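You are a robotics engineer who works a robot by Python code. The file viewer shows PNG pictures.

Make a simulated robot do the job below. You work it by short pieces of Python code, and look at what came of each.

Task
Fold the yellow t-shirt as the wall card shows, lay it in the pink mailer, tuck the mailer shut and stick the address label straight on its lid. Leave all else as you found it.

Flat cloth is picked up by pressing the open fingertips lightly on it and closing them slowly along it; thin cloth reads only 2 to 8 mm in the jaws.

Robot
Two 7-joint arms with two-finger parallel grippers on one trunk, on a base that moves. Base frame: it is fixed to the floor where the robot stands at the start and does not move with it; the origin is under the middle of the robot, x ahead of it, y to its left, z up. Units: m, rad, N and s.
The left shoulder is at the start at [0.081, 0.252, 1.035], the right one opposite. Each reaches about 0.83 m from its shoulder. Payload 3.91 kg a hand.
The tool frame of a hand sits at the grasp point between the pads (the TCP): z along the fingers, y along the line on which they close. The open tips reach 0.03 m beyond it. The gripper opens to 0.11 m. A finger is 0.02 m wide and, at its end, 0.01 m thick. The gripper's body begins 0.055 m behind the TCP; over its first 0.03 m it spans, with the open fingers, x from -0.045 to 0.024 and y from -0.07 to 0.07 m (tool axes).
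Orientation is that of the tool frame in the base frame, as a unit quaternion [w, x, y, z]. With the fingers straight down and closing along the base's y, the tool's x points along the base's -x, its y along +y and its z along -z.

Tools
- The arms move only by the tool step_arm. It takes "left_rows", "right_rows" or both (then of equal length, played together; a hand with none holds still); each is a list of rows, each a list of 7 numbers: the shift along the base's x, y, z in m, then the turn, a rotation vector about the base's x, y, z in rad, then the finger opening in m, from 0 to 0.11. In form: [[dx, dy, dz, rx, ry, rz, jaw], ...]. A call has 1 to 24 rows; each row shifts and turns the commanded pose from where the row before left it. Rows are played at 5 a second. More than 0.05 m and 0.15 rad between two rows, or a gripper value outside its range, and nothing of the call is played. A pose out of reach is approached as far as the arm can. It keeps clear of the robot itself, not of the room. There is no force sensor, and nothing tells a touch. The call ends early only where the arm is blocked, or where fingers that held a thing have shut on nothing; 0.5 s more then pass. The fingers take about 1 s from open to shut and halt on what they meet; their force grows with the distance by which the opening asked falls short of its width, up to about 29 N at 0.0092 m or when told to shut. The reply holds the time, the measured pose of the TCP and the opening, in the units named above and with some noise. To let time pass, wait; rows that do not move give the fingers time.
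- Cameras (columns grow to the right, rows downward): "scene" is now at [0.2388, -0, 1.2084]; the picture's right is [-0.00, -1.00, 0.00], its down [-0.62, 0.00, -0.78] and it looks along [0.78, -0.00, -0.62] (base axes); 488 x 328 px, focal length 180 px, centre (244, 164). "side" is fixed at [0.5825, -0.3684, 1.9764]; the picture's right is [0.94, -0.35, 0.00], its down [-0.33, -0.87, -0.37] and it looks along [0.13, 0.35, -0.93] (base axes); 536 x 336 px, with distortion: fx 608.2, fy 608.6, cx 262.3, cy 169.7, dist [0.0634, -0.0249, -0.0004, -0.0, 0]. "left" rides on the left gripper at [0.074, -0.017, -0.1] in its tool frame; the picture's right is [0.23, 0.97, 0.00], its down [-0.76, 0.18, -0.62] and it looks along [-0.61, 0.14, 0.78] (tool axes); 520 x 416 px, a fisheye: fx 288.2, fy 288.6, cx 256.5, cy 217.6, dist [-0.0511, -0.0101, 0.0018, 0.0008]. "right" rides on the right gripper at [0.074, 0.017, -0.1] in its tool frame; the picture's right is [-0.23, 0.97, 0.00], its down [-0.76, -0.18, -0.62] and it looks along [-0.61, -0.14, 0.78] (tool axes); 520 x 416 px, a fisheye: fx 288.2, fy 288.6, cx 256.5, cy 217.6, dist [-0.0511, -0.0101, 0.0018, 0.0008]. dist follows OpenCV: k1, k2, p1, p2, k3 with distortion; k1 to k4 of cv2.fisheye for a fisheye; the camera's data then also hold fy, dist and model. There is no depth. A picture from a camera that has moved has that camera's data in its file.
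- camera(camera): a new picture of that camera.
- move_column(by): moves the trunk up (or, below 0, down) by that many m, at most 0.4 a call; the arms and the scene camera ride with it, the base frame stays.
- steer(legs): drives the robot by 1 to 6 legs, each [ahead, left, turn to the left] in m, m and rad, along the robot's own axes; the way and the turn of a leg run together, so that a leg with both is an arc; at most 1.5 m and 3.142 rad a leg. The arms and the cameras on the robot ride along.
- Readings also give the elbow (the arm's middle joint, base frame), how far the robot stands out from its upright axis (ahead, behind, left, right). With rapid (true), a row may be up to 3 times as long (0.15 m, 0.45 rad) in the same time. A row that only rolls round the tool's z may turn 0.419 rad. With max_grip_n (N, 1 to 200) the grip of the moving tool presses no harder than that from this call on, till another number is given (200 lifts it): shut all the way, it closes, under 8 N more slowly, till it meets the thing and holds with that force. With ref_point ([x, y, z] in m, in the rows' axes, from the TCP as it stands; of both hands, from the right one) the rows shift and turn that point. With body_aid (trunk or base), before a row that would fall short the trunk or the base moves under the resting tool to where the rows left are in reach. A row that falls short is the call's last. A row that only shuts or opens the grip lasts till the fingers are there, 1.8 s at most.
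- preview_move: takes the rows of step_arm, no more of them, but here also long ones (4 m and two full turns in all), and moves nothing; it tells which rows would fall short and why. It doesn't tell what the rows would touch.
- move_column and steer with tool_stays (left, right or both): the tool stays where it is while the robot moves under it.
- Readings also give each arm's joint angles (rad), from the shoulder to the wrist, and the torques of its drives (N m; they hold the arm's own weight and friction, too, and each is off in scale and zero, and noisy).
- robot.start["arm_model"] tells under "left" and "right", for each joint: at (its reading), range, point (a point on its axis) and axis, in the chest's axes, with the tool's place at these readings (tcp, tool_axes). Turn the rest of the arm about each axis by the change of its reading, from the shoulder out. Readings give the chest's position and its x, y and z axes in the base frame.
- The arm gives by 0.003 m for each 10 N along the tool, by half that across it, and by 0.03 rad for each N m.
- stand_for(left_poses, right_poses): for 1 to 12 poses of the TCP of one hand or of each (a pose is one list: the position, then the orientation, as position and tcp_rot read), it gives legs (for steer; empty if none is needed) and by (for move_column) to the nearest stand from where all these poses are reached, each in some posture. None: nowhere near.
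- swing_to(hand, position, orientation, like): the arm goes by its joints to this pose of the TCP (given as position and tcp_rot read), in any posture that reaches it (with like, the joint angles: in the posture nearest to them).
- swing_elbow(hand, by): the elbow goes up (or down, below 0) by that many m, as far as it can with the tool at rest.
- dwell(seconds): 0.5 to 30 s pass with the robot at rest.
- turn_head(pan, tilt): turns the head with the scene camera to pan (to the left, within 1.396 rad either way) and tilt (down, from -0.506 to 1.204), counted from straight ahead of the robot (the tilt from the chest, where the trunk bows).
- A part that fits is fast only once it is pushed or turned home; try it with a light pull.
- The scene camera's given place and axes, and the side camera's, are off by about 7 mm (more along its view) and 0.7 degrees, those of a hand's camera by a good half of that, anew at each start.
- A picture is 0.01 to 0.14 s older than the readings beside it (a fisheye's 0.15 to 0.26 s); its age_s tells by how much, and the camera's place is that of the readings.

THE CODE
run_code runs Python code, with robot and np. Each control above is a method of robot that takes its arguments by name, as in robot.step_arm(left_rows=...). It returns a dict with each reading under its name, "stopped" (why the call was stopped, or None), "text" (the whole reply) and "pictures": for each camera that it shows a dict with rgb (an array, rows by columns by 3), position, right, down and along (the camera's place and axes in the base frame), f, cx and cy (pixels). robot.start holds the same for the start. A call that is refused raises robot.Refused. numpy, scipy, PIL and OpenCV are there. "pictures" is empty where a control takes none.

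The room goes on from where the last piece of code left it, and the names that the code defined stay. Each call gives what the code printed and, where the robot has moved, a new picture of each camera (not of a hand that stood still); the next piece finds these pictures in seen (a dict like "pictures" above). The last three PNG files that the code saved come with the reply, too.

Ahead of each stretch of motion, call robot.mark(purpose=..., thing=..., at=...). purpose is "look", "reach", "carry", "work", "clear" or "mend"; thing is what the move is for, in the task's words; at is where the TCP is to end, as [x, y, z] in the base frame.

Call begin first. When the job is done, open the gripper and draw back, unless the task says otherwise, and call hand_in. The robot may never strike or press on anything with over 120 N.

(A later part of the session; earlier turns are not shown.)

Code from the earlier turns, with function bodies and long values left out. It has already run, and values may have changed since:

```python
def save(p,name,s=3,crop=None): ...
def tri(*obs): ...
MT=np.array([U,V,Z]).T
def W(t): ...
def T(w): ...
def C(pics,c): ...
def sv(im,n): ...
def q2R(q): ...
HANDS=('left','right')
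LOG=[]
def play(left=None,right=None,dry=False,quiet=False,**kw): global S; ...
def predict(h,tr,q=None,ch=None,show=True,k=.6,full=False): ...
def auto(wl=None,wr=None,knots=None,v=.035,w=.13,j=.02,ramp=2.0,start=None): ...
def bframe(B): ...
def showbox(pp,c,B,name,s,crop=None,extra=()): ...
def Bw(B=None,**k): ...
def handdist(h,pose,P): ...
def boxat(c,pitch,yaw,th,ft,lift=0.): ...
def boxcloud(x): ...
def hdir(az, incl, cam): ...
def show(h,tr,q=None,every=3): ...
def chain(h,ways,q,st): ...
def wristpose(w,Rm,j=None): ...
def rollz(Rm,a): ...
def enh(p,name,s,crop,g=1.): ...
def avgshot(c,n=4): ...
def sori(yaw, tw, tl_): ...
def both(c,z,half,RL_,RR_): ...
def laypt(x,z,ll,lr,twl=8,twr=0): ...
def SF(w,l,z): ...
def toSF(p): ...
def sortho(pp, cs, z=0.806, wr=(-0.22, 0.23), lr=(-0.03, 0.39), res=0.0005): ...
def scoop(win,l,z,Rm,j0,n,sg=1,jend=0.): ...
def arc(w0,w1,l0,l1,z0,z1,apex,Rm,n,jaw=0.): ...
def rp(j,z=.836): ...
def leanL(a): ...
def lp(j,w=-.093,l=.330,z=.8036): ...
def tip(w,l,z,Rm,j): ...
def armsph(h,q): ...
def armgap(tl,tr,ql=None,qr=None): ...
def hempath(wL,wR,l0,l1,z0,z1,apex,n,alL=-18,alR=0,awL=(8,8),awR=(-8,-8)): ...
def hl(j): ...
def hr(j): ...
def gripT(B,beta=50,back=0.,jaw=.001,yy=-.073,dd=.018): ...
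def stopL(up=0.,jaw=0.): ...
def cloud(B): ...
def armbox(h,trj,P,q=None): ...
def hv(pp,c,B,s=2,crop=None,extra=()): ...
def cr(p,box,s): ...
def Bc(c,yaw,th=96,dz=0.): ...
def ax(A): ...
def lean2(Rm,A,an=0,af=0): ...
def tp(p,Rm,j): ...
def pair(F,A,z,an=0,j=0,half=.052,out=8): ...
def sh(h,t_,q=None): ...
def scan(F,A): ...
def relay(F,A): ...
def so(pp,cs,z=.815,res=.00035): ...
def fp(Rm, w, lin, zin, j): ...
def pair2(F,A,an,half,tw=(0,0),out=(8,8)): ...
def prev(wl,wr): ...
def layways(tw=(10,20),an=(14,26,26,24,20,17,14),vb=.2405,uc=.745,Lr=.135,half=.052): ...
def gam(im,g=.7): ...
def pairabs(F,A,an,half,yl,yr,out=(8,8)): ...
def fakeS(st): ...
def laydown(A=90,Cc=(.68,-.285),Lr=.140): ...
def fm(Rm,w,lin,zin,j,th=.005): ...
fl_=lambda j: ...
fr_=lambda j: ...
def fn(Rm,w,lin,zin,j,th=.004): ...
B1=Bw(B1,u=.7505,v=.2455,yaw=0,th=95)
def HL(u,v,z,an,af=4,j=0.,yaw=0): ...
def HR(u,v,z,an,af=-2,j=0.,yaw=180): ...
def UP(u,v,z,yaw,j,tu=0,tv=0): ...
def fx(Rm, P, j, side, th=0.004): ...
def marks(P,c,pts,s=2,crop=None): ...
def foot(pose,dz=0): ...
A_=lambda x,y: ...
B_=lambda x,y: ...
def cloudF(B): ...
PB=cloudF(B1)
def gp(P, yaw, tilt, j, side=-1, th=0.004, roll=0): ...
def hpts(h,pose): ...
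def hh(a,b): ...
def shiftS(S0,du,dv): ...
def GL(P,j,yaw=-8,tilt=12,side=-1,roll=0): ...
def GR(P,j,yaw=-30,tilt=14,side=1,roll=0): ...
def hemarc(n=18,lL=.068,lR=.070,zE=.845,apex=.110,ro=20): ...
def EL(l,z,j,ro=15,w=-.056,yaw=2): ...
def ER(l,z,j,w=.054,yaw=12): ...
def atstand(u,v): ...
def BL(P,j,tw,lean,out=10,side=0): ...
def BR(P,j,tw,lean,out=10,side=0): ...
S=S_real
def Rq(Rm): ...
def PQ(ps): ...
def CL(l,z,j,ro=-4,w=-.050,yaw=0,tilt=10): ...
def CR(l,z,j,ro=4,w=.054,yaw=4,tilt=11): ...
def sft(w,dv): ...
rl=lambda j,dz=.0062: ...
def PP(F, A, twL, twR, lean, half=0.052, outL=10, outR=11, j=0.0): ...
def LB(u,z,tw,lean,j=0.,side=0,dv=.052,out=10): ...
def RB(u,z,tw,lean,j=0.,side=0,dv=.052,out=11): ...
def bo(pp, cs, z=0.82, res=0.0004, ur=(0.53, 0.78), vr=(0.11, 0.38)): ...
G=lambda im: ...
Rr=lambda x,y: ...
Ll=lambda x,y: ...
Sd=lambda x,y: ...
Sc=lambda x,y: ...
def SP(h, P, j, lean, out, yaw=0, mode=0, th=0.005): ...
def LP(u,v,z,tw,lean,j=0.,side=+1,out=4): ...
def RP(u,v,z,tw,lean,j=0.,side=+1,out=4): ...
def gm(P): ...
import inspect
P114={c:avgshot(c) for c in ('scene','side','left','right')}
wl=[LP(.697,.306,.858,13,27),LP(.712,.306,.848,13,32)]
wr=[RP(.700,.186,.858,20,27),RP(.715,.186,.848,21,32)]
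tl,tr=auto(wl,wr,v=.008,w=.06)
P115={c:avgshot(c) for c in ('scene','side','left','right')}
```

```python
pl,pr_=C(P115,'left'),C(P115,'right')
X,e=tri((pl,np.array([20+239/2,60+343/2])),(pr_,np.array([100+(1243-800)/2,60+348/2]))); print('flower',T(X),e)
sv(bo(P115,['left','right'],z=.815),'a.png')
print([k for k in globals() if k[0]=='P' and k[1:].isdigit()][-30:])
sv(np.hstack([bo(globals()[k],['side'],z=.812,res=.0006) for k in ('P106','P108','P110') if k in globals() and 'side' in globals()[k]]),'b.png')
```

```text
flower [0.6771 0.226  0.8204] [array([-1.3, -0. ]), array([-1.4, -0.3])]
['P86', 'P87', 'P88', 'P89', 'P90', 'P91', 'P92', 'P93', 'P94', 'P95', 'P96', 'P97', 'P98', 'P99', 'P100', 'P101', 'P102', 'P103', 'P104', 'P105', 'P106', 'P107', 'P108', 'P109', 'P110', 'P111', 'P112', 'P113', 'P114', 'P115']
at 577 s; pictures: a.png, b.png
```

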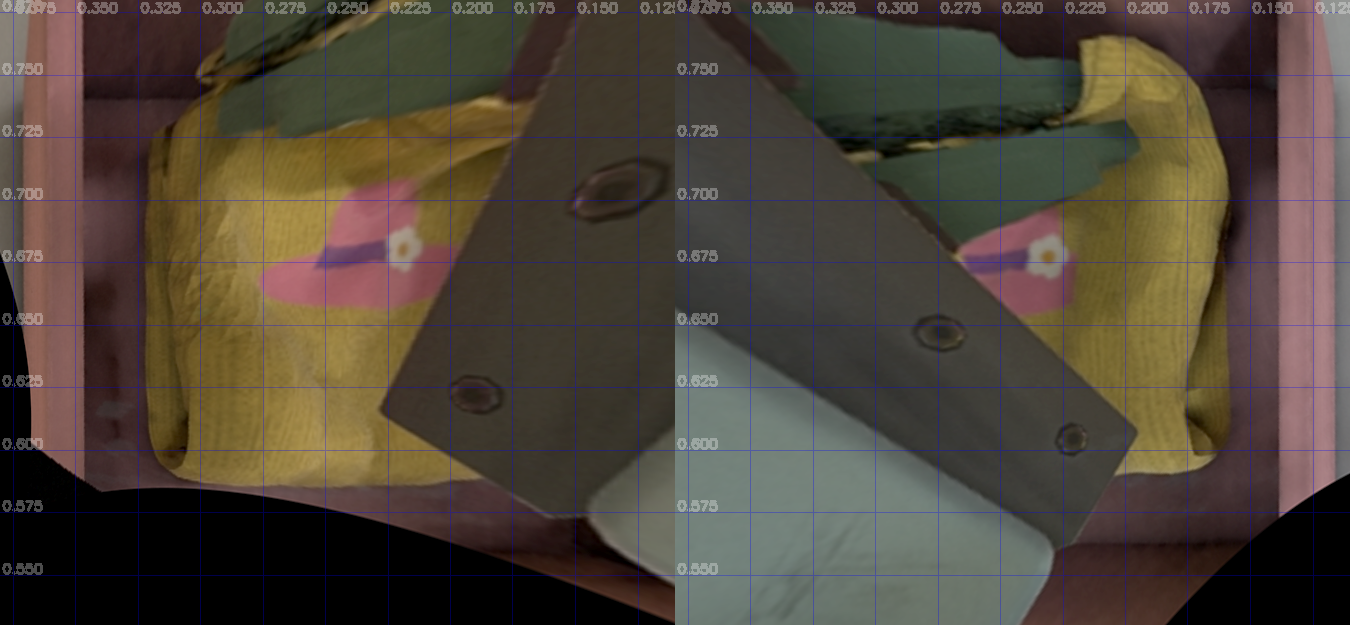

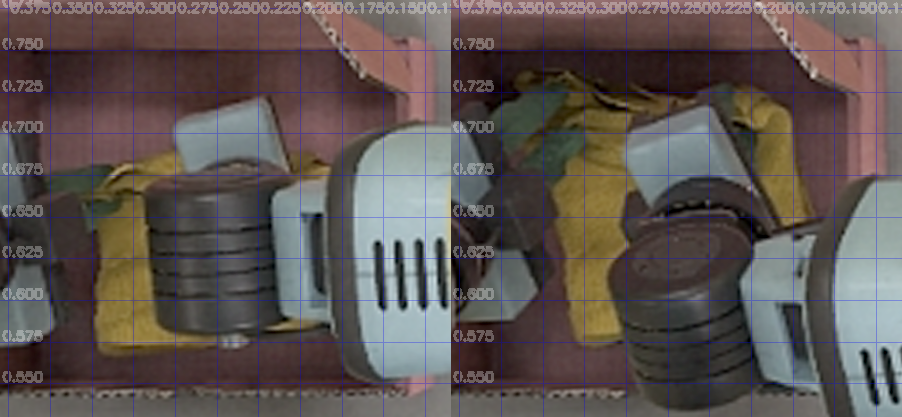

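```python
ims=[]
for k in ('P109','P110','P111','P112'):
    P=globals()[k]; print(k,list(P.keys()))
    ims.append(bo(P,[c for c in('side','left','right') if c in P],z=.818,res=.0006))
w=max(i.shape[1] for i in ims); ims=[np.pad(i,((0,0),(0,w-i.shape[1]),(0,0))) for i in ims]
sv(np.vstack(ims[:2]),'a.png'); sv(np.vstack(ims[2:]),'b.png')
```

```text
P109 ['right', 'left', 'side', 'scene']
P110 ['right', 'left']
P111 ['right', 'left', 'side']
P112 ['right', 'left']
at 577 s; pictures: a.png, b.png
```

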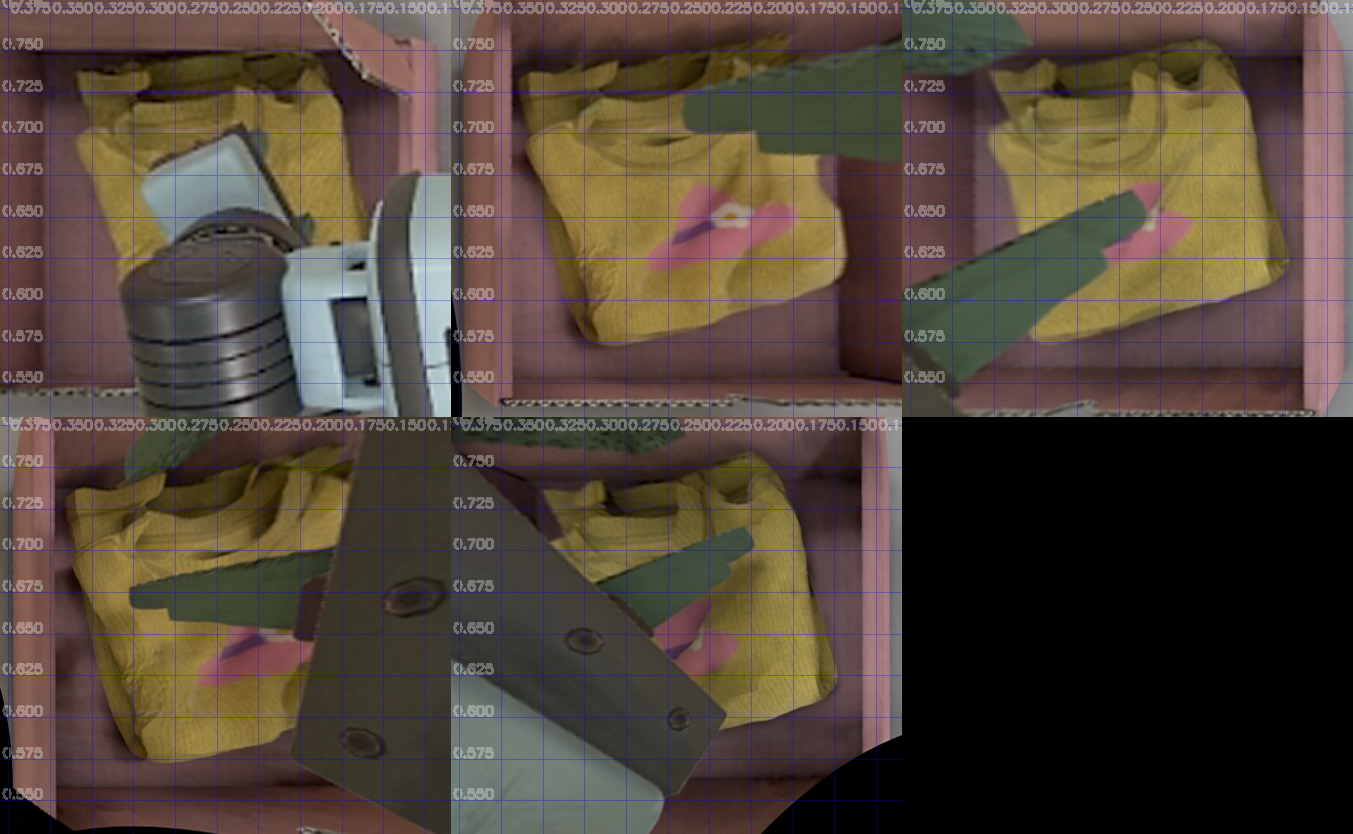

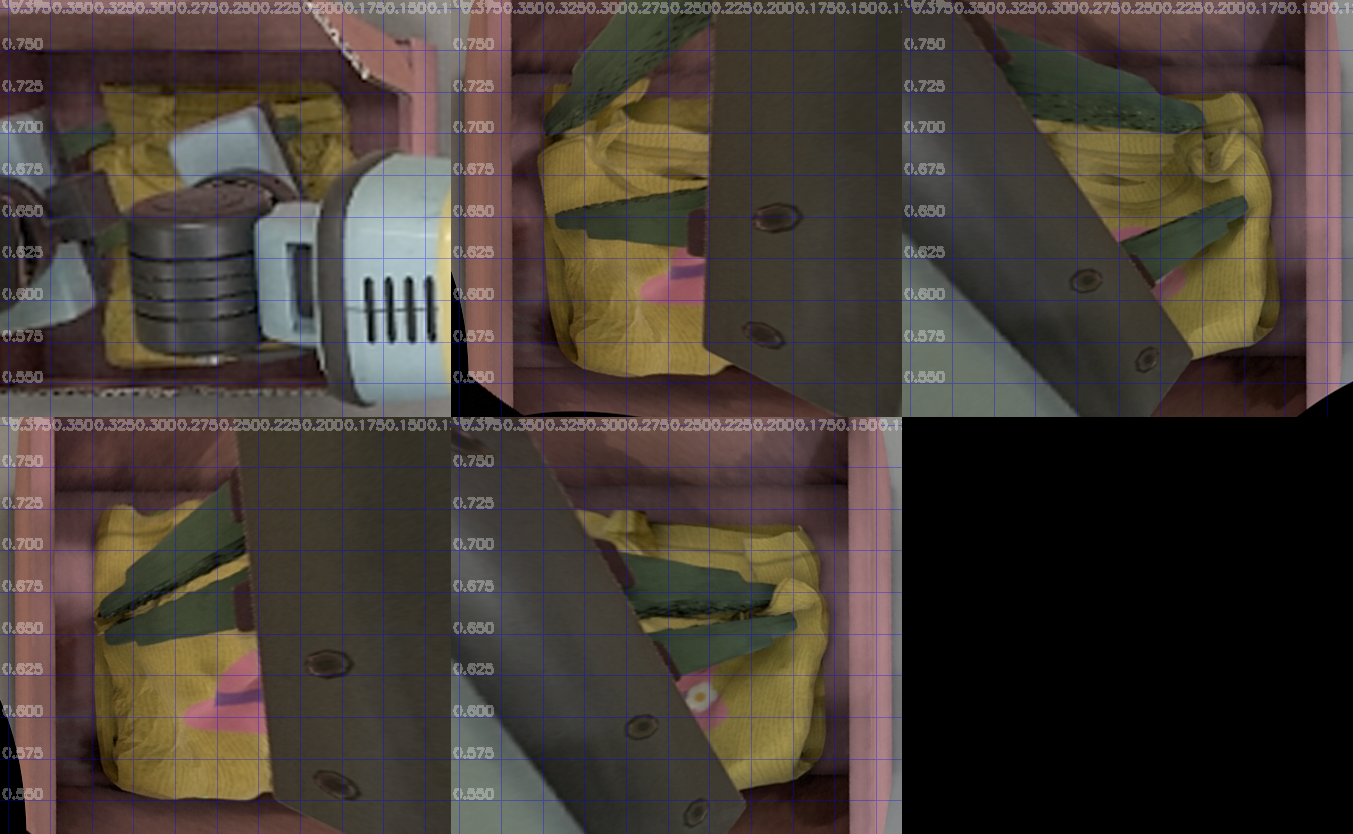

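```python
o_l=[LP(.712,.306,.848,13,32,.024)]; o_r=[RP(.715,.186,.848,21,32,.024)]
u_l=[LP(.715,.306,.868,13,32,.024),LP(.712,.306,.893,13,30,.024)]; u_r=[RP(.717,.186,.868,21,32,.024),RP(.713,.186,.893,21,30,.024)]
for a,b in zip(o_l+u_l,o_r+u_r): print(handdist('left',a,PB),handdist('right',b,PB),hh(a,b))
print(prev(o_l+u_l,o_r+u_r))
```

```text
[0.0097 0.0389 0.0195 0.0597] [0.034  0.0063 0.0153 0.0235] 0.0228
[0.0084 0.0346 0.0186 0.067 ] [0.0306 0.0063 0.0145 0.0232] 0.0226
[0.0128 0.0397 0.0194 0.069 ] [0.0367 0.0113 0.0165 0.0251] 0.0224
every row is in reach
at 577 s; pictures: scene, side
```

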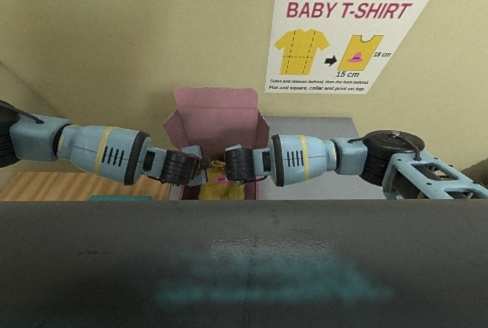

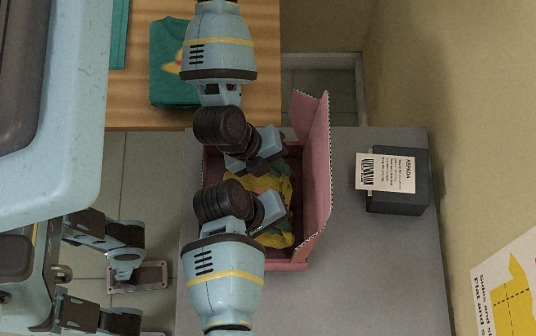

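```python
J=.022
o_l=[LP(.712,.306,.847,13,32,J)]; o_r=[RP(.714,.186,.847,21,32,J)]
u_l=[LP(.715,.306,.868,13,32,J),LP(.712,.306,.890,13,30,J)]; u_r=[RP(.717,.186,.868,21,32,J),RP(.713,.186,.890,21,30,J)]
robot.mark(purpose='clear',thing='yellow t-shirt',at=[float(x) for x in W(u_l[-1][0])])
tl,tr=auto(o_l,o_r,j=.008); tl+= [tl[-1]]*2; tr+=[tr[-1]]*2
r=play(tl,tr)
print(r['left_finger_gap'],r['right_finger_gap'])
if min(r['left_finger_gap'],r['right_finger_gap'])>.017:
    tl,tr=auto(u_l,u_r,v=.011); play(tl,tr)
P116={c:avgshot(c) for c in ('scene','side','left','right')}
sv(np.hstack([cr(P116['left'],(20,60,420,416),2),cr(P116['right'],(100,60,500,416),2)]),'a.png')
sv(bo(P116,['side','left','right'],z=.817,res=.0005),'b.png')
```

```text
left [0.7051 0.3119 0.8784] off [0.2 1.3 0.6] rot [0.1 0.1 0. ] gap 0.0227 q [ 1.71  0.6  -2.09  2.06 -2.6   1.1  -2.68] tau [14.92, -0.56, 6.74, 0.24, -0.31, -0.13, -0.08] elb [0.56 0.59 1.18]
right [0.7069 0.1895 0.878 ] off [-0.6  1.5 -0.2] rot [-0.2  0.   0.2] gap 0.0223 q [ 1.39  0.24 -1.7   1.79 -2.57  1.44  2.89] tau [20.75, 1.45, 3.97, 2.44, -0.6, -0.04, 0.07] elb [ 0.6  -0.13  1.09]
0.0227 0.0223
left [0.7058 0.3114 0.9213] off [-0.1  0.9  0.3] rot [-0.  -0.1  0.2] gap 0.0227 q [ 1.81  0.63 -2.06  2.12 -2.45  1.13 -2.74] tau [15.36, -0.59, 6.83, -0.14, -0.26, -0.13, -0.09] elb [0.56 0.6  1.21]
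right [0.7073 0.1893 0.9212] off [-0.2  1.4 -0.2] rot [-0.2  0.1  0.2] gap 0.0223 q [ 1.44  0.25 -1.62  1.84 -2.46  1.51  2.85] tau [21.67, 1.92, 4.16, 2.02, -0.49, -0.06, 0.04] elb [ 0.61 -0.13  1.11]
at 585 s; pictures: scene, right, left, side, a.png, b.png
```

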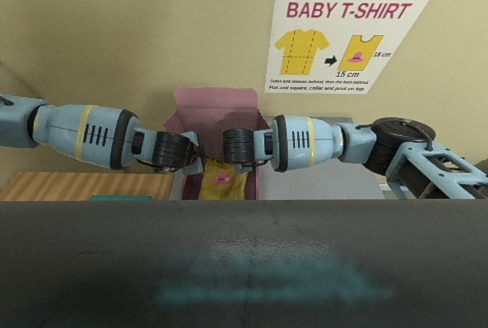

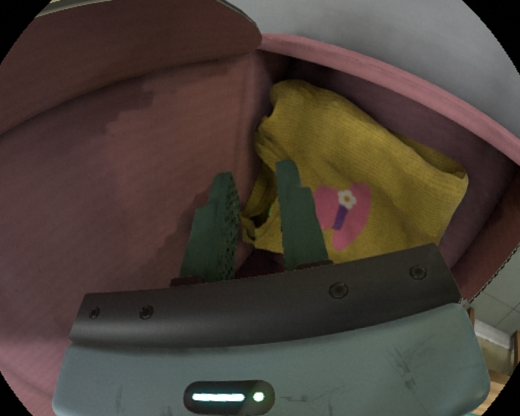

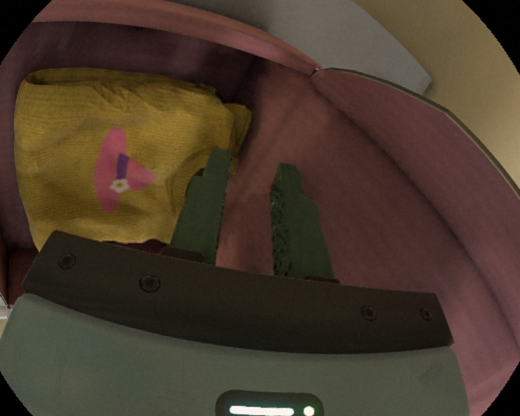

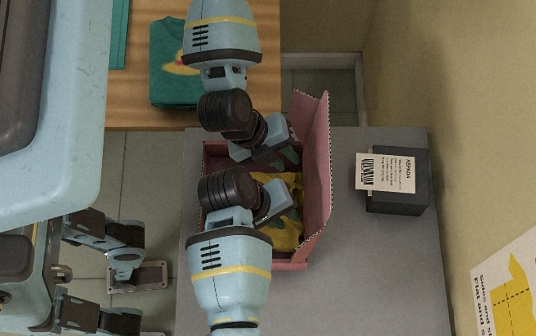

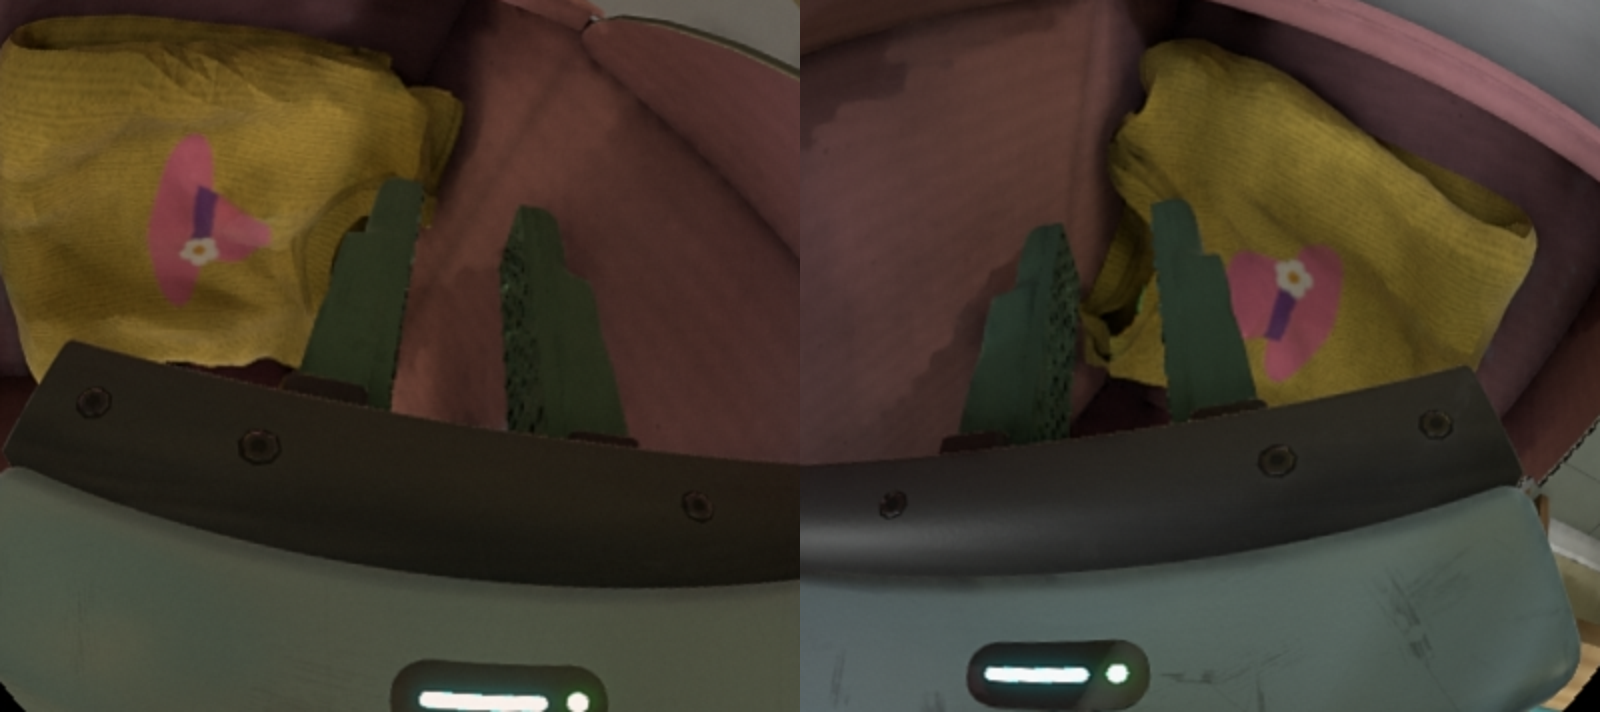

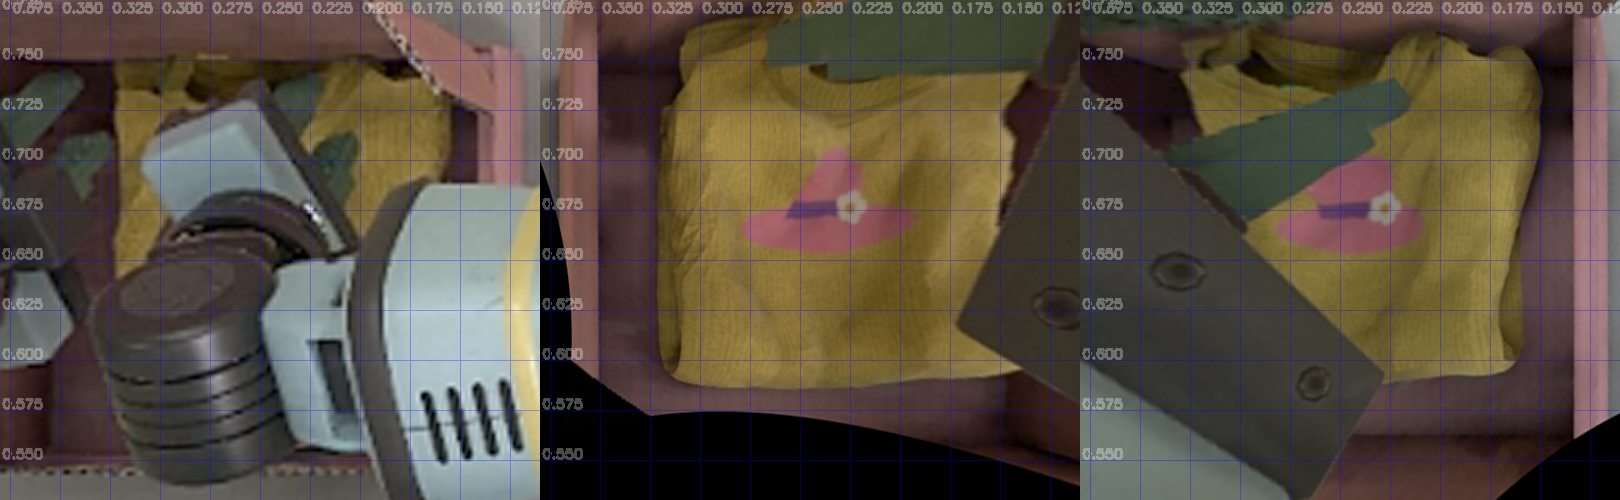

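```python
for r in LOG[-14:]:
    s=''
    for h in HANDS:
        p=T(r[h+'_position']); Rm=MT.T@q2R(r[h+'_tcp_rot']); tip=p+Rm[:,2]*.03
        s+=f"{h[0]} tip{tip.round(4)} z{Rm[:,2].round(2)} y{Rm[:,1].round(2)} g{r[h+'_finger_gap']} j7 {r[h+'_joint angles'][6]:.2f} tau {np.array(r[h+'_joint torques'][:4])} | "
    print(s)
```

```text
l tip[0.6248 0.2985 0.8933] z[ 0.18 -0.17 -0.97] y[0.97 0.17 0.15] g0.0063 j7 -2.91 tau [13.63 -1.02  6.48 -0.24] | r tip[0.6315 0.1946 0.9024] z[ 0.05  0.17 -0.98] y[-0.93 -0.36 -0.11] g0.0077 j7 2.86 tau [21.66  1.73  4.04  1.3 ] | 
l tip[0.5286 0.3033 0.9504] z[-0.17 -0.16 -0.97] y[ 0.9   0.39 -0.22] g0.0063 j7 -2.79 tau [12.72  0.04  5.88 -1.13] | r tip[0.504  0.2    0.9536] z[-0.51  0.18 -0.84] y[-0.81 -0.42  0.41] g0.0077 j7 2.81 tau [18.75  2.38  3.38  2.28] | 
l tip[0.6185 0.3033 0.8619] z[ 0.11 -0.17 -0.98] y[0.97 0.24 0.07] g0.0062 j7 -2.89 tau [13.97  0.04  6.47  0.19] | r tip[0.6142 0.2001 0.8644] z[-0.19  0.19 -0.96] y[-0.97 -0.21  0.15] g0.0076 j7 2.85 tau [22.08  2.34  3.95  1.95] | 
l tip[0.6681 0.3059 0.842 ] z[ 0.23 -0.17 -0.96] y[0.97 0.14 0.2 ] g0.0062 j7 -3.01 tau [14.73  0.16  6.4  -0.4 ] | r tip[0.6751 0.2032 0.8418] z[ 0.16  0.19 -0.97] y[-0.95 -0.23 -0.2 ] g0.0076 j7 2.94 tau [21.59  1.78  4.28  1.97] | 
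l tip[0.6641 0.3014 0.8277] z[ 0.24 -0.17 -0.96] y[0.96 0.2  0.2 ] g0.0062 j7 -2.90 tau [14.19 -0.39  6.29 -0.07] | r tip[0.6553 0.1974 0.8272] z[ 0.05  0.18 -0.98] y[-0.96 -0.26 -0.1 ] g0.0076 j7 2.87 tau [19.68  2.22  3.47  2.03] | 
l tip[0.7128 0.3032 0.8401] z[ 0.53 -0.17 -0.83] y[0.85 0.16 0.51] g0.0196 j7 -2.76 tau [14.6  -0.21  6.99  0.62] | r tip[0.7118 0.2005 0.8405] z[ 0.48  0.18 -0.86] y[-0.82 -0.28 -0.51] g0.0108 j7 2.93 tau [20.41  1.34  3.87  2.64] | 
l tip[0.673  0.3396 0.953 ] z[ 0.41 -0.17 -0.9 ] y[0.9  0.26 0.36] g0.0396 j7 -2.88 tau [12.77 -1.74  6.95 -1.07] | r tip[0.672  0.1716 0.9518] z[ 0.3   0.18 -0.94] y[-0.86 -0.37 -0.35] g0.0409 j7 2.82 tau [20.37  1.68  4.02  1.34] | 
l tip[0.6841 0.3174 0.8552] z[ 0.36 -0.06 -0.93] y[0.91 0.24 0.33] g0.0396 j7 -2.79 tau [14.47 -0.14  6.52 -0.11] | r tip[0.7137 0.1981 0.8612] z[ 0.51  0.07 -0.86] y[-0.8  -0.33 -0.5 ] g0.0349 j7 2.93 tau [19.87  1.74  3.92  2.64] | 
l tip[0.6755 0.3121 0.8188] z[ 0.22 -0.07 -0.97] y[0.95 0.24 0.2 ] g0.0424 j7 -2.89 tau [15.1  -0.76  6.48  0.2 ] | r tip[0.6814 0.1943 0.8186] z[ 0.23  0.06 -0.97] y[-0.91 -0.32 -0.24] g0.0431 j7 2.80 tau [19.68  1.4   3.27  2.81] | 
l tip[0.6585 0.3086 0.8152] z[ 0.12 -0.06 -0.99] y[0.96 0.24 0.1 ] g0.006 j7 -2.95 tau [14.08 -0.73  5.67  0.1 ] | r tip[0.6644 0.1886 0.8143] z[ 0.15  0.06 -0.99] y[-0.93 -0.33 -0.16] g0.0074 j7 2.78 tau [18.6   1.28  2.89  2.37] | 
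l tip[0.6808 0.3081 0.8682] z[ 0.35 -0.07 -0.93] y[0.92 0.23 0.33] g0.005 j7 -2.78 tau [14.73 -0.99  6.65 -0.07] | r tip[0.6843 0.1882 0.8668] z[ 0.35  0.06 -0.94] y[-0.87 -0.34 -0.35] g0.0045 j7 2.88 tau [20.58  1.07  4.03  2.21] | 
l tip[0.7144 0.3074 0.8501] z[ 0.54 -0.06 -0.84] y[0.83 0.23 0.51] g0.005 j7 -2.66 tau [14.47 -0.78  6.75 -0.01] | r tip[0.7164 0.1878 0.8487] z[ 0.51  0.06 -0.86] y[-0.79 -0.36 -0.49] g0.0045 j7 2.90 tau [20.95  1.78  3.93  2.55] | 
l tip[0.7213 0.3099 0.8532] z[ 0.54 -0.07 -0.84] y[0.83 0.22 0.52] g0.0227 j7 -2.68 tau [14.92 -0.56  6.74  0.24] | r tip[0.7221 0.1914 0.8522] z[ 0.51  0.06 -0.86] y[-0.79 -0.36 -0.49] g0.0223 j7 2.89 tau [20.75  1.45  3.97  2.44] | 
l tip[0.7212 0.3094 0.8956] z[ 0.51 -0.07 -0.86] y[0.84 0.23 0.49] g0.0227 j7 -2.74 tau [15.36 -0.59  6.83 -0.14] | r tip[0.7216 0.1912 0.8949] z[ 0.48  0.06 -0.88] y[-0.81 -0.36 -0.46] g0.0223 j7 2.85 tau [21.67  1.92  4.16  2.02] |
at 585 s; pictures: none, as the robot has not moved
```

```python
J=.022
a_l=[LP(.655,.303,.872,16,16,J),LP(.622,.300,.835,17,7,J),LP(.618,.300,.8137,17,6,J)]; a_r=[RP(.66,.186,.872,21,16,J),RP(.628,.186,.835,21,7,J),RP(.625,.186,.8122,21,6,J)]
d_l=[LP(.591,.301,.8137,17,6,J)]; d_r=[RP(.591,.187,.8122,21,6,J)]
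e_l=[LP(.592,.301,.835,17,6,J),LP(.600,.312,.885,17,6,J)]; e_r=[RP(.592,.187,.835,21,6,J),RP(.600,.178,.885,21,6,J)]
print(prev(a_l+d_l+e_l,a_r+d_r+e_r))
t1=auto(a_l,a_r,v=.018); t2=auto(d_l,d_r,v=.007,start={'left':t1[0][-1],'right':t1[1][-1]}); t3=auto(e_l,e_r,v=.018,start={'left':t2[0][-1],'right':t2[1][-1]})
tl=t1[0]+[t1[0][-1]]+t2[0]+[t2[0][-1]]+t3[0]; tr=t1[1]+[t1[1][-1]]+t2[1]+[t2[1][-1]]+t3[1]
print(len(tl),np.min([handdist('left',a,PB) for a in tl],0),np.min([handdist('right',a,PB) for a in tr],0),min(hh(a,b) for a,b in zip(tl,tr)))
for h,t in(('left',tl),('right',tr)): predict(h,t)
```

```text
every row is in reach
24 [0.0214 0.015  0.023  0.0529] [0.017  0.0192 0.0205 0.0289] 0.0197
left q [ 1.97  0.61 -2.2   2.23 -1.97  1.01 -2.73] err 0.0001 margin 0.24 lid 0.020 step 0.08 elbow [0.56 0.6  1.26]
right q [ 1.16  0.25 -1.31  1.96 -2.24  1.79  2.76] err 0.0001 margin 0.17 lid 0.019 step 0.05 elbow [ 0.57 -0.13  1.04]
at 585 s; pictures: scene, side
```

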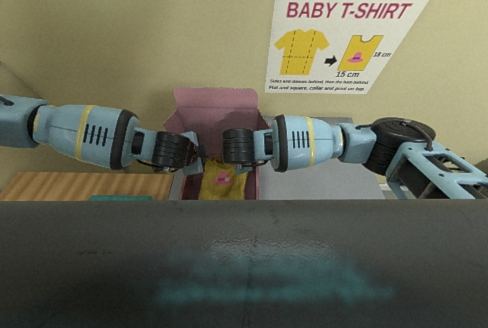

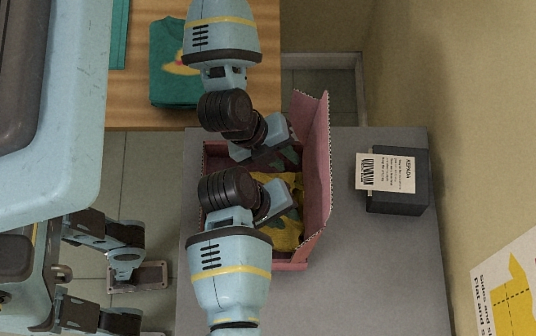

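```python
robot.mark(purpose='work',thing='yellow t-shirt, slide it flat into the mailer',at=[float(x) for x in W(d_l[-1][0])])
play(t1[0]+[t1[0][-1]]+t2[0],t1[1]+[t1[1][-1]]+t2[1])
P117={c:avgshot(c) for c in ('scene','side','left','right')}
sv(np.hstack([cr(P117['left'],(60,60,460,416),2),cr(P117['right'],(60,60,460,416),2)]),'a.png')
sv(bo(P117,['side','left','right'],z=.817,res=.0005),'b.png')
```

```text
left [0.5978 0.3066 0.8456] off [0.1 0.4 1.1] rot [ 0.   0.2 -0.2] gap 0.0224 q [ 1.68  0.6  -2.1   2.13 -2.17  1.08 -2.73] tau [12.94, -0.43, 5.65, 1.28, 0.17, -0.15, -0.03] elb [0.56 0.59 1.18]
right [0.5991 0.1906 0.8435] off [0.3 1.6 0.4] rot [-0.1 -0.3  0.1] gap 0.0221 q [ 1.27  0.24 -1.63  1.84 -2.22  1.48  2.87] tau [15.82, 0.73, 2.55, 2.99, 0.06, -0.04, 0.14] elb [ 0.59 -0.13  1.06]
at 589 s; pictures: scene, right, left, side, a.png, b.png
```

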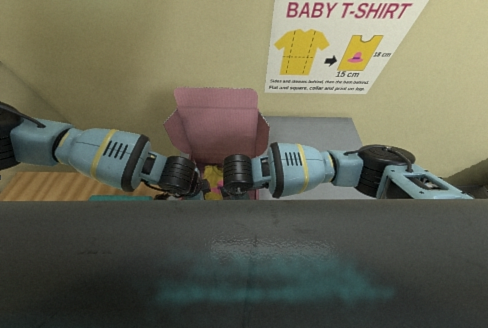

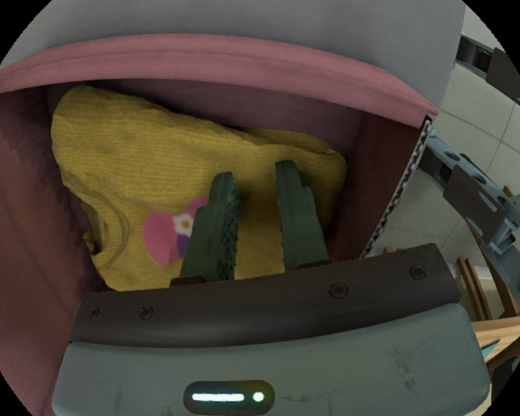

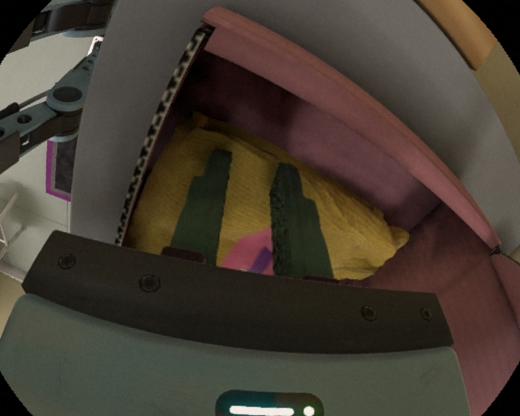

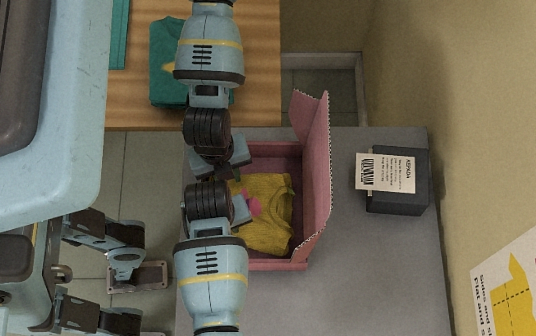

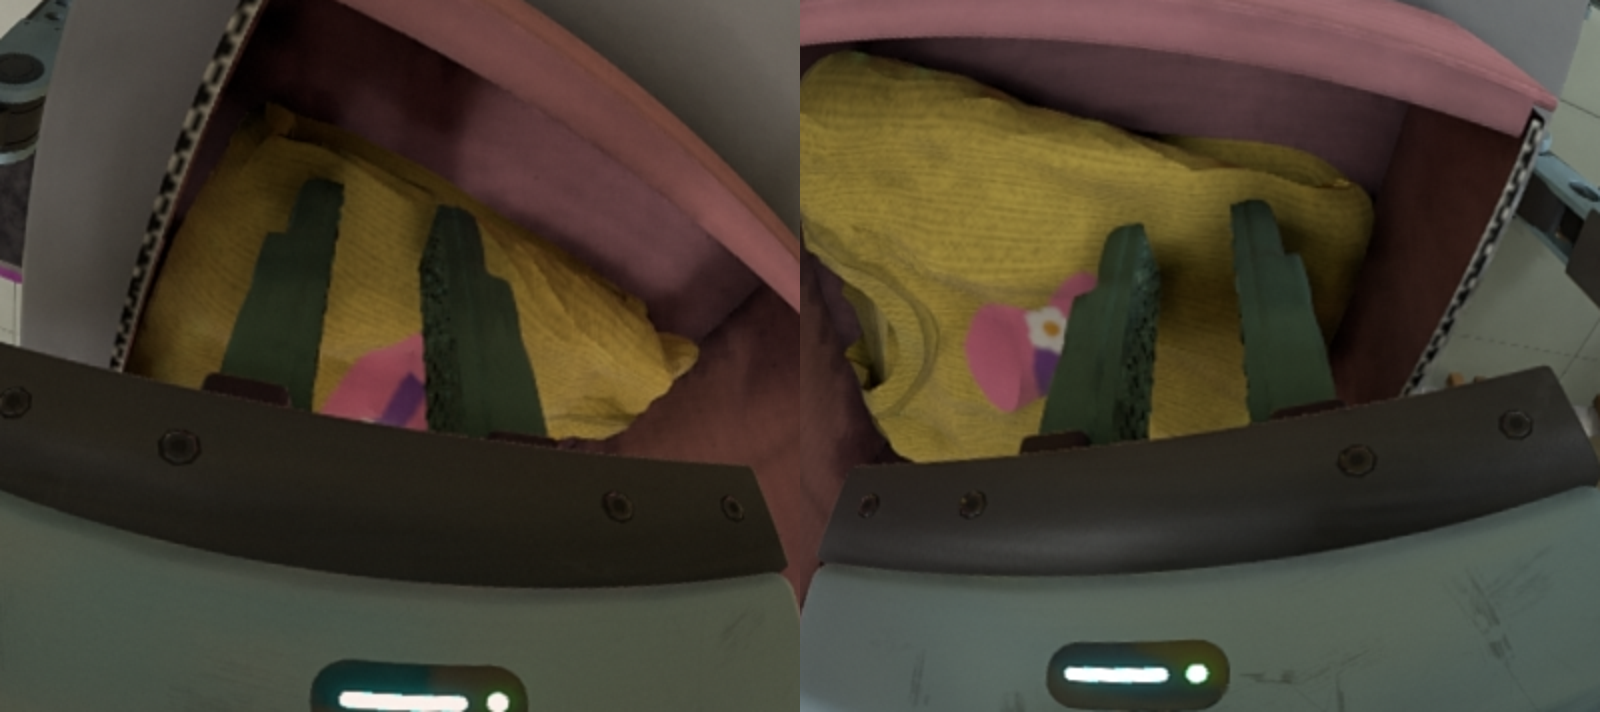

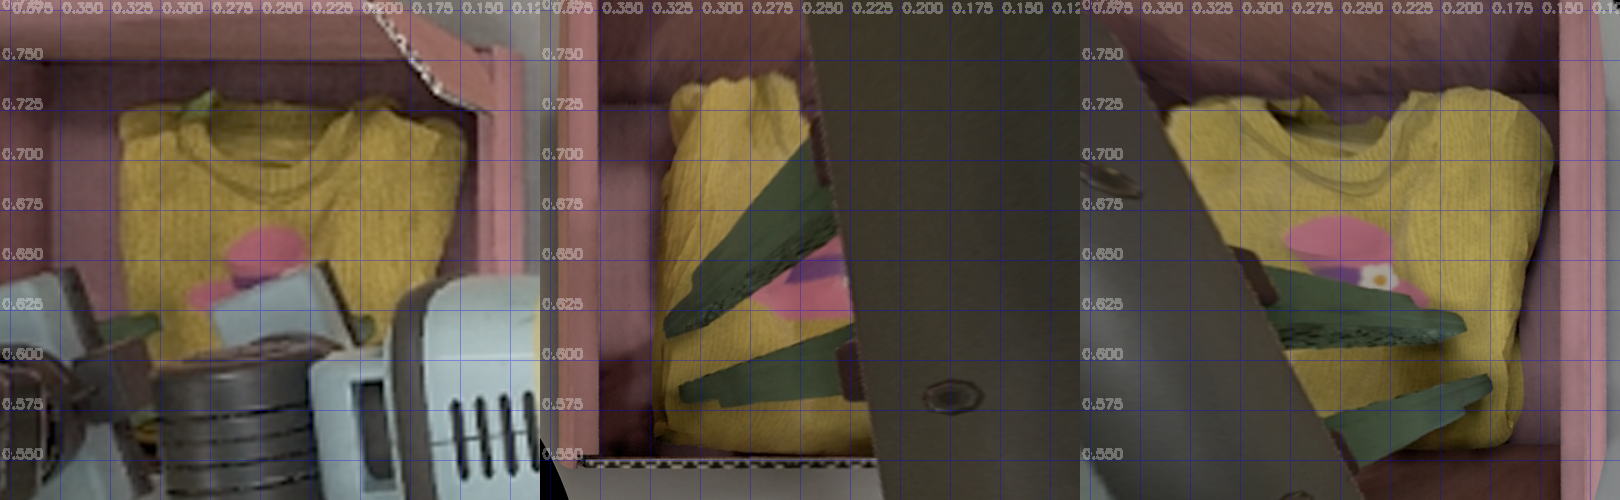

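```python
print(len(LOG),list(LOG[-1].keys()))
for i,r in enumerate(LOG):
    t=r.get('time',r.get('t'))
    s=f'{i} t{t:.0f} '
    for h in HANDS:
        p=T(r[h+'_position']); Rm=MT.T@q2R(r[h+'_tcp_rot'])
        s+=f"{h[0]}{p.round(3)} z{Rm[:,2].round(1)} g{r[h+'_finger_gap']:.3f} "
    if 140<t<290: print(s)
```

```text
139 ['stopped', 'text', 'time_s', 'left_position', 'left_tcp_rot', 'left_finger_gap', 'left_joint angles', 'left_joint torques', 'left_elbow', 'right_position', 'right_tcp_rot', 'right_finger_gap', 'right_joint angles', 'right_joint torques', 'right_elbow', "left joints allow a turn about the tool's z of", "right joints allow a turn about the tool's z of", 'trunk travel left (down, up)', 'robot x, y, heading', 'stands out', 'chest position', 'chest axes', 'head pan, tilt', 'pictures']
Traceback (most recent call last):
  File "code302", line 4, in <module>
    s=f'{i} t{t:.0f} '
             ^^^^^^^
TypeError: unsupported format string passed to NoneType.__format__
at 589 s; pictures: none, as the robot has not moved
```

```python
for i,r in enumerate(LOG):
    t=r['time_s']
    s=f'{i} t{t:.0f} '
    for h in HANDS:
        p=T(r[h+'_position']); Rm=MT.T@q2R(r[h+'_tcp_rot'])
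        s+=f"{h[0]}{p.round(3)} z{Rm[:,2].round(1)} y{Rm[:,1].round(1)} g{r[h+'_finger_gap']:.3f} "
    if 100<t<300: print(s)
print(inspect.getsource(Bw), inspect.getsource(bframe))
```

```text
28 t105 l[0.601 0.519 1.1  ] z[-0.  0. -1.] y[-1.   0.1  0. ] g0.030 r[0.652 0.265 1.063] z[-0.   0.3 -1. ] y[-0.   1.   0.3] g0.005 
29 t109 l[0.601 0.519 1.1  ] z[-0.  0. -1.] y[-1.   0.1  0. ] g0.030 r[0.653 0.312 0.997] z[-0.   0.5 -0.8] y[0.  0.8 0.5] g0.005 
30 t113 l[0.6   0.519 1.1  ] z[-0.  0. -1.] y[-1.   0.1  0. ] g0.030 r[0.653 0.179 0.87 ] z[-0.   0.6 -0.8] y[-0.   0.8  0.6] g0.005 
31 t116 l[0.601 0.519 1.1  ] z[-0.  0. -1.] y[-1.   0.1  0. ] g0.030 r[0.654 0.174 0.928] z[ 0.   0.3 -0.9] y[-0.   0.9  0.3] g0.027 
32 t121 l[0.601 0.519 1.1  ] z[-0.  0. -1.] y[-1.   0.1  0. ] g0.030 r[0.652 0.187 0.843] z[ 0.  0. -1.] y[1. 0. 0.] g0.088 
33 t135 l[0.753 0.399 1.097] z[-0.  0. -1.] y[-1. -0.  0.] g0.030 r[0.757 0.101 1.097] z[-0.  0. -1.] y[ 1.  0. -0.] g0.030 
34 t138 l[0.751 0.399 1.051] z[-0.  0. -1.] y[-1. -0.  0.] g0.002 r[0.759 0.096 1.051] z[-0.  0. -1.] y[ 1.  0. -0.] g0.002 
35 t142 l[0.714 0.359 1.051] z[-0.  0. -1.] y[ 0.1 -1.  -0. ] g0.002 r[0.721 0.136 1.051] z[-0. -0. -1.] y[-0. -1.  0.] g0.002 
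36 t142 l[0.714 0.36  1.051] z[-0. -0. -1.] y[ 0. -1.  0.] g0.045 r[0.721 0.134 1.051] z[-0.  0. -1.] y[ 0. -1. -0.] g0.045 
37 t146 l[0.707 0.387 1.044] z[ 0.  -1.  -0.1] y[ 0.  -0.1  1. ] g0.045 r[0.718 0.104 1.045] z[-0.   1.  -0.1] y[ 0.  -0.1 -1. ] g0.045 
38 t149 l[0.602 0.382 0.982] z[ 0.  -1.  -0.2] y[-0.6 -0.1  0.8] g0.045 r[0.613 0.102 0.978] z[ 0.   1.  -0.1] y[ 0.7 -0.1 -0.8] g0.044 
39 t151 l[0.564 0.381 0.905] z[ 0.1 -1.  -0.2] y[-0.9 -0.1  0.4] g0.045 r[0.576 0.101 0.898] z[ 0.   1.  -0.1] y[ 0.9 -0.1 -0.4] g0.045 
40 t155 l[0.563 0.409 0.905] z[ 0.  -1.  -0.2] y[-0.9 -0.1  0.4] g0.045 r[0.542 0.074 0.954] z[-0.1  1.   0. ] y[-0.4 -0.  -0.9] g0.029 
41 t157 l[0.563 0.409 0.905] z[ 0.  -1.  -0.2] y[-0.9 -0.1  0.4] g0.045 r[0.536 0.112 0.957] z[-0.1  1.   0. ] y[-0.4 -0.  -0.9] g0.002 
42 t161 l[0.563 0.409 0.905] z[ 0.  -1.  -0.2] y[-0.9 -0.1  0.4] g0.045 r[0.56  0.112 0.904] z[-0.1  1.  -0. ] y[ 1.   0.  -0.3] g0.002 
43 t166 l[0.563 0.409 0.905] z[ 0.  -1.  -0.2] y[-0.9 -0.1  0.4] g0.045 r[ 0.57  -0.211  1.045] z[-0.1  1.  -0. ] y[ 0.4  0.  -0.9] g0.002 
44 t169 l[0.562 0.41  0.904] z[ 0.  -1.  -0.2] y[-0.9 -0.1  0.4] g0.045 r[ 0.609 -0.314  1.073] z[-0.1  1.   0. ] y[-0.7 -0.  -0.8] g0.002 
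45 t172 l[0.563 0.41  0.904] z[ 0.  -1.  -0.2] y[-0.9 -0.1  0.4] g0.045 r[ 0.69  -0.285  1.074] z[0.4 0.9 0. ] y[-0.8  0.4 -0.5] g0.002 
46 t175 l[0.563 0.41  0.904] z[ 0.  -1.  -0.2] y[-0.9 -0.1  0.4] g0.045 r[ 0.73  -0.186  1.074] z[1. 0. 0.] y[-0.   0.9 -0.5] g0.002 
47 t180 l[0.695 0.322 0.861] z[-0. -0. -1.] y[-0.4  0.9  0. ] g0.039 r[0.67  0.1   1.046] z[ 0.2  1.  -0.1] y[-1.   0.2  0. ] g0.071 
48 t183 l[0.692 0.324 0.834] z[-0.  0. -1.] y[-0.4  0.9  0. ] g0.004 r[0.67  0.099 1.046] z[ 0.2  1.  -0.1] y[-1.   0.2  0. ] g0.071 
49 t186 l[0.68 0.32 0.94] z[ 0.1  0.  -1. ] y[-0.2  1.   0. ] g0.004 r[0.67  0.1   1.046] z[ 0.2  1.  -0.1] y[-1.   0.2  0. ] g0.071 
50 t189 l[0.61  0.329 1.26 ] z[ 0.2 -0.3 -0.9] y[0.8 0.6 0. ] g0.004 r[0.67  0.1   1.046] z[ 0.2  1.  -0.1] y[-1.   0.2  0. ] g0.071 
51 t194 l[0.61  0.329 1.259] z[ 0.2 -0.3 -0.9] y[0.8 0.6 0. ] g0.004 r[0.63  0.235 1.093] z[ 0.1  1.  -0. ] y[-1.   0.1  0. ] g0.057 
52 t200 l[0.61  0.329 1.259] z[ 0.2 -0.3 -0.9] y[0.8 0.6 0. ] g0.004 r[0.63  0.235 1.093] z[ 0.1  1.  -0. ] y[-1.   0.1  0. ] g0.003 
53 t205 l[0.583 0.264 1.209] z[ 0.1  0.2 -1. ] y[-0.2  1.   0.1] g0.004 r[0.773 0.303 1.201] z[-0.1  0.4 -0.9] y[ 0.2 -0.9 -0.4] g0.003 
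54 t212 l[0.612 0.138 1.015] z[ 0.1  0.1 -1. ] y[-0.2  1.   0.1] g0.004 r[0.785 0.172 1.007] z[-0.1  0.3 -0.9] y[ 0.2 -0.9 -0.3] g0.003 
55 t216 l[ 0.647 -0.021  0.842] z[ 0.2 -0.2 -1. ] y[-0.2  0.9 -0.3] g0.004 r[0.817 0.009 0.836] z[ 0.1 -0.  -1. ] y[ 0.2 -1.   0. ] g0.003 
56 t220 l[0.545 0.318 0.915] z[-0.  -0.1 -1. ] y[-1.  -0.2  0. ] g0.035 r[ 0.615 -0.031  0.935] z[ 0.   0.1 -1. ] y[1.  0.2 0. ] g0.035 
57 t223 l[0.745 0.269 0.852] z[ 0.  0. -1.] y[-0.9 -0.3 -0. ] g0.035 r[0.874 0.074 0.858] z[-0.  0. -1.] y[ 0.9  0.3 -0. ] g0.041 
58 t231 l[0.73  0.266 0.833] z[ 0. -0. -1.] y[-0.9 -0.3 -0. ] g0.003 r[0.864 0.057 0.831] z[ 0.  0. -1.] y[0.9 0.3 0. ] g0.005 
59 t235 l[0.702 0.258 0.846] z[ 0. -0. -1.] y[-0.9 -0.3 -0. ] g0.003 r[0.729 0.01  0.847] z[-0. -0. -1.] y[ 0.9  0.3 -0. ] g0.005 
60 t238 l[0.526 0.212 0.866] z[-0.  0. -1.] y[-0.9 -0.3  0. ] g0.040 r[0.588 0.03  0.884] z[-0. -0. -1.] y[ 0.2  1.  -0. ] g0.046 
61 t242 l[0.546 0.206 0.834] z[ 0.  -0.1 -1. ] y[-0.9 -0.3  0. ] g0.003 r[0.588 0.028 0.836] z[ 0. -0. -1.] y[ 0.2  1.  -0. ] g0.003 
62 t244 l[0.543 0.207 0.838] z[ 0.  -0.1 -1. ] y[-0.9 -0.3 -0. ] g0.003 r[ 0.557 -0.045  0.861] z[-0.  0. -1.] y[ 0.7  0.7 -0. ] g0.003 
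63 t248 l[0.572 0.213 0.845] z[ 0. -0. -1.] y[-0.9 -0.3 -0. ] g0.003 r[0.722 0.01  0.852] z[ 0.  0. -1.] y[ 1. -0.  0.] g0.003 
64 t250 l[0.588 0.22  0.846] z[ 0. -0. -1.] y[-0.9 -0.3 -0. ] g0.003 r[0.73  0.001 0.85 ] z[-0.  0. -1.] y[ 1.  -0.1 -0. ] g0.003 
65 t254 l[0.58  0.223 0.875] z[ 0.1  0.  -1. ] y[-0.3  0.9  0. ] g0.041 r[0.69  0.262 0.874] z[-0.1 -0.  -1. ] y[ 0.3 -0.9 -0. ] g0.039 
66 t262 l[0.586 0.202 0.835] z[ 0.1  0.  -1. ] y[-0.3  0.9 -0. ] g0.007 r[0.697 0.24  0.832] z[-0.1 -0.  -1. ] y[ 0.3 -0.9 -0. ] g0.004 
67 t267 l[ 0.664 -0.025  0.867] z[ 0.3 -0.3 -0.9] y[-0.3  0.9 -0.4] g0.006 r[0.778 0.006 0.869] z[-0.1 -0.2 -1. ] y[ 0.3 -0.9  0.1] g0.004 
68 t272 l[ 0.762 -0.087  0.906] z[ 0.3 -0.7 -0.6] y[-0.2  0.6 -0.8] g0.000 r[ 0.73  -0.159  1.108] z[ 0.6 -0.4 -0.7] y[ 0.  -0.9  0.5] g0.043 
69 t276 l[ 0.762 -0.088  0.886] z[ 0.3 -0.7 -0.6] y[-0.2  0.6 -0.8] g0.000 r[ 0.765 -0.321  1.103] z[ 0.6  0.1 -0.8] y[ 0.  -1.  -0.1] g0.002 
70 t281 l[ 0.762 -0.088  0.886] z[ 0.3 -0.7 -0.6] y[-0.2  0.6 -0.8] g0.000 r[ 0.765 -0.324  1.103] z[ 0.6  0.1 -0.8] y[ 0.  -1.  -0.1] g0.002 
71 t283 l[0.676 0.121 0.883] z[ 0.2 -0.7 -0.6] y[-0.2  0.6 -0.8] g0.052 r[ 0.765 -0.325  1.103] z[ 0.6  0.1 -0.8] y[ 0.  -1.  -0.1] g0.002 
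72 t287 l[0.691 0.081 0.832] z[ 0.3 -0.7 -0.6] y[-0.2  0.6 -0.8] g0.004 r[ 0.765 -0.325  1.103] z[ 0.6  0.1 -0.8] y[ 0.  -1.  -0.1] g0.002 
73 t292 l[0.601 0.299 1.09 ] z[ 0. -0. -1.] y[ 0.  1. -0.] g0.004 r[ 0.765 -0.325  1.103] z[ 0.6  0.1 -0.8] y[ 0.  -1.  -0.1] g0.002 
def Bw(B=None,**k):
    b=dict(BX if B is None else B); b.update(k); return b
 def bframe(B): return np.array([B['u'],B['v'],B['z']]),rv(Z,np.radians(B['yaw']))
at 589 s; pictures: none, as the robot has not moved
```

```python
for i in range(33,43):
    r=LOG[i]; print(i,np.round(r['left_joint angles'],2),np.round(r['right_joint angles'],2),r['left_joint torques'][4:],r['right_joint torques'][4:], T(r['chest position']).round(3))
print(T(S['chest position']).round(3),S['trunk travel left (down, up)'])
P117b={'side':P117['side'],'scene':P117['scene']}
showbox(P117,'side',B1,'a.png',4,crop=(170,70,400,290))
showbox(P117,'scene',B1,'b.png',6,crop=(140,70,300,210))
```

```text
33 [ 2.09  0.71 -1.78  1.69 -1.37  1.52 -0.65] [ 1.81  0.4  -1.4   1.59 -1.57  1.74 -0.35] [0.08, -0.28, -0.02] [-0.14, -0.18, 0.11] [0.277 0.167 1.236]
34 [ 2.03  0.71 -1.84  1.71 -1.42  1.44 -0.63] [ 1.74  0.42 -1.44  1.6  -1.63  1.68 -0.36] [0.23, -0.19, -0.03] [-0.02, -0.11, 0.11] [0.278 0.167 1.236]
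35 [ 2.09  0.67 -1.89  1.86 -1.4   1.38  1.16] [ 1.71  0.34 -1.4   1.69 -1.66  1.71  1.42] [0.25, -0.77, -0.04] [-0.02, -0.58, 0.14] [0.277 0.167 1.236]
36 [ 2.09  0.68 -1.89  1.86 -1.4   1.38  1.1 ] [ 1.71  0.35 -1.4   1.69 -1.65  1.71  1.35] [0.17, -0.32, -0.12] [0.1, -0.29, 0.07] [0.277 0.167 1.236]
37 [ 1.29  1.09 -1.37  1.67 -0.23  0.98 -0.23] [ 0.85  0.7  -0.75  1.79 -0.96  0.88  0.34] [0.77, 0.03, -0.1] [0.81, -0.51, 0.05] [0.277 0.167 1.237]
38 [ 0.95  1.25 -1.26  1.94 -0.33  0.86 -1.06] [ 0.44  0.75 -0.63  2.04 -1.11  0.78 -0.45] [0.67, 0.23, -0.03] [0.58, -0.23, 0.03] [0.277 0.167 1.237]
39 [ 0.76  1.24 -1.26  1.94 -0.4   0.74 -1.68] [ 0.2   0.65 -0.56  1.94 -1.15  0.84 -1.17] [0.65, 0.37, -0.09] [0.42, -0.05, 0.04] [0.278 0.167 1.236]
40 [ 0.74  1.28 -1.23  1.89 -0.36  0.82 -1.72] [ 0.35  0.9  -0.76  2.04 -0.7   0.86  0.18] [0.76, 0.35, -0.08] [0.6, 0.19, 0.04] [0.278 0.167 1.236]
41 [ 0.74  1.28 -1.23  1.89 -0.36  0.82 -1.72] [ 0.38  0.86 -0.84  2.11 -0.81  0.67  0.26] [0.76, 0.32, -0.09] [0.37, 0.03, 0.12] [0.278 0.167 1.236]
42 [ 0.74  1.28 -1.23  1.89 -0.36  0.82 -1.72] [ 0.21  0.61 -0.56  1.92 -1.11  0.93 -1.27] [0.72, 0.32, -0.11] [0.85, -0.08, -0.03] [0.278 0.167 1.236]
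[0.275 0.163 1.236] [-0.485, 0.03]
at 589 s; pictures: a.png, b.png
```

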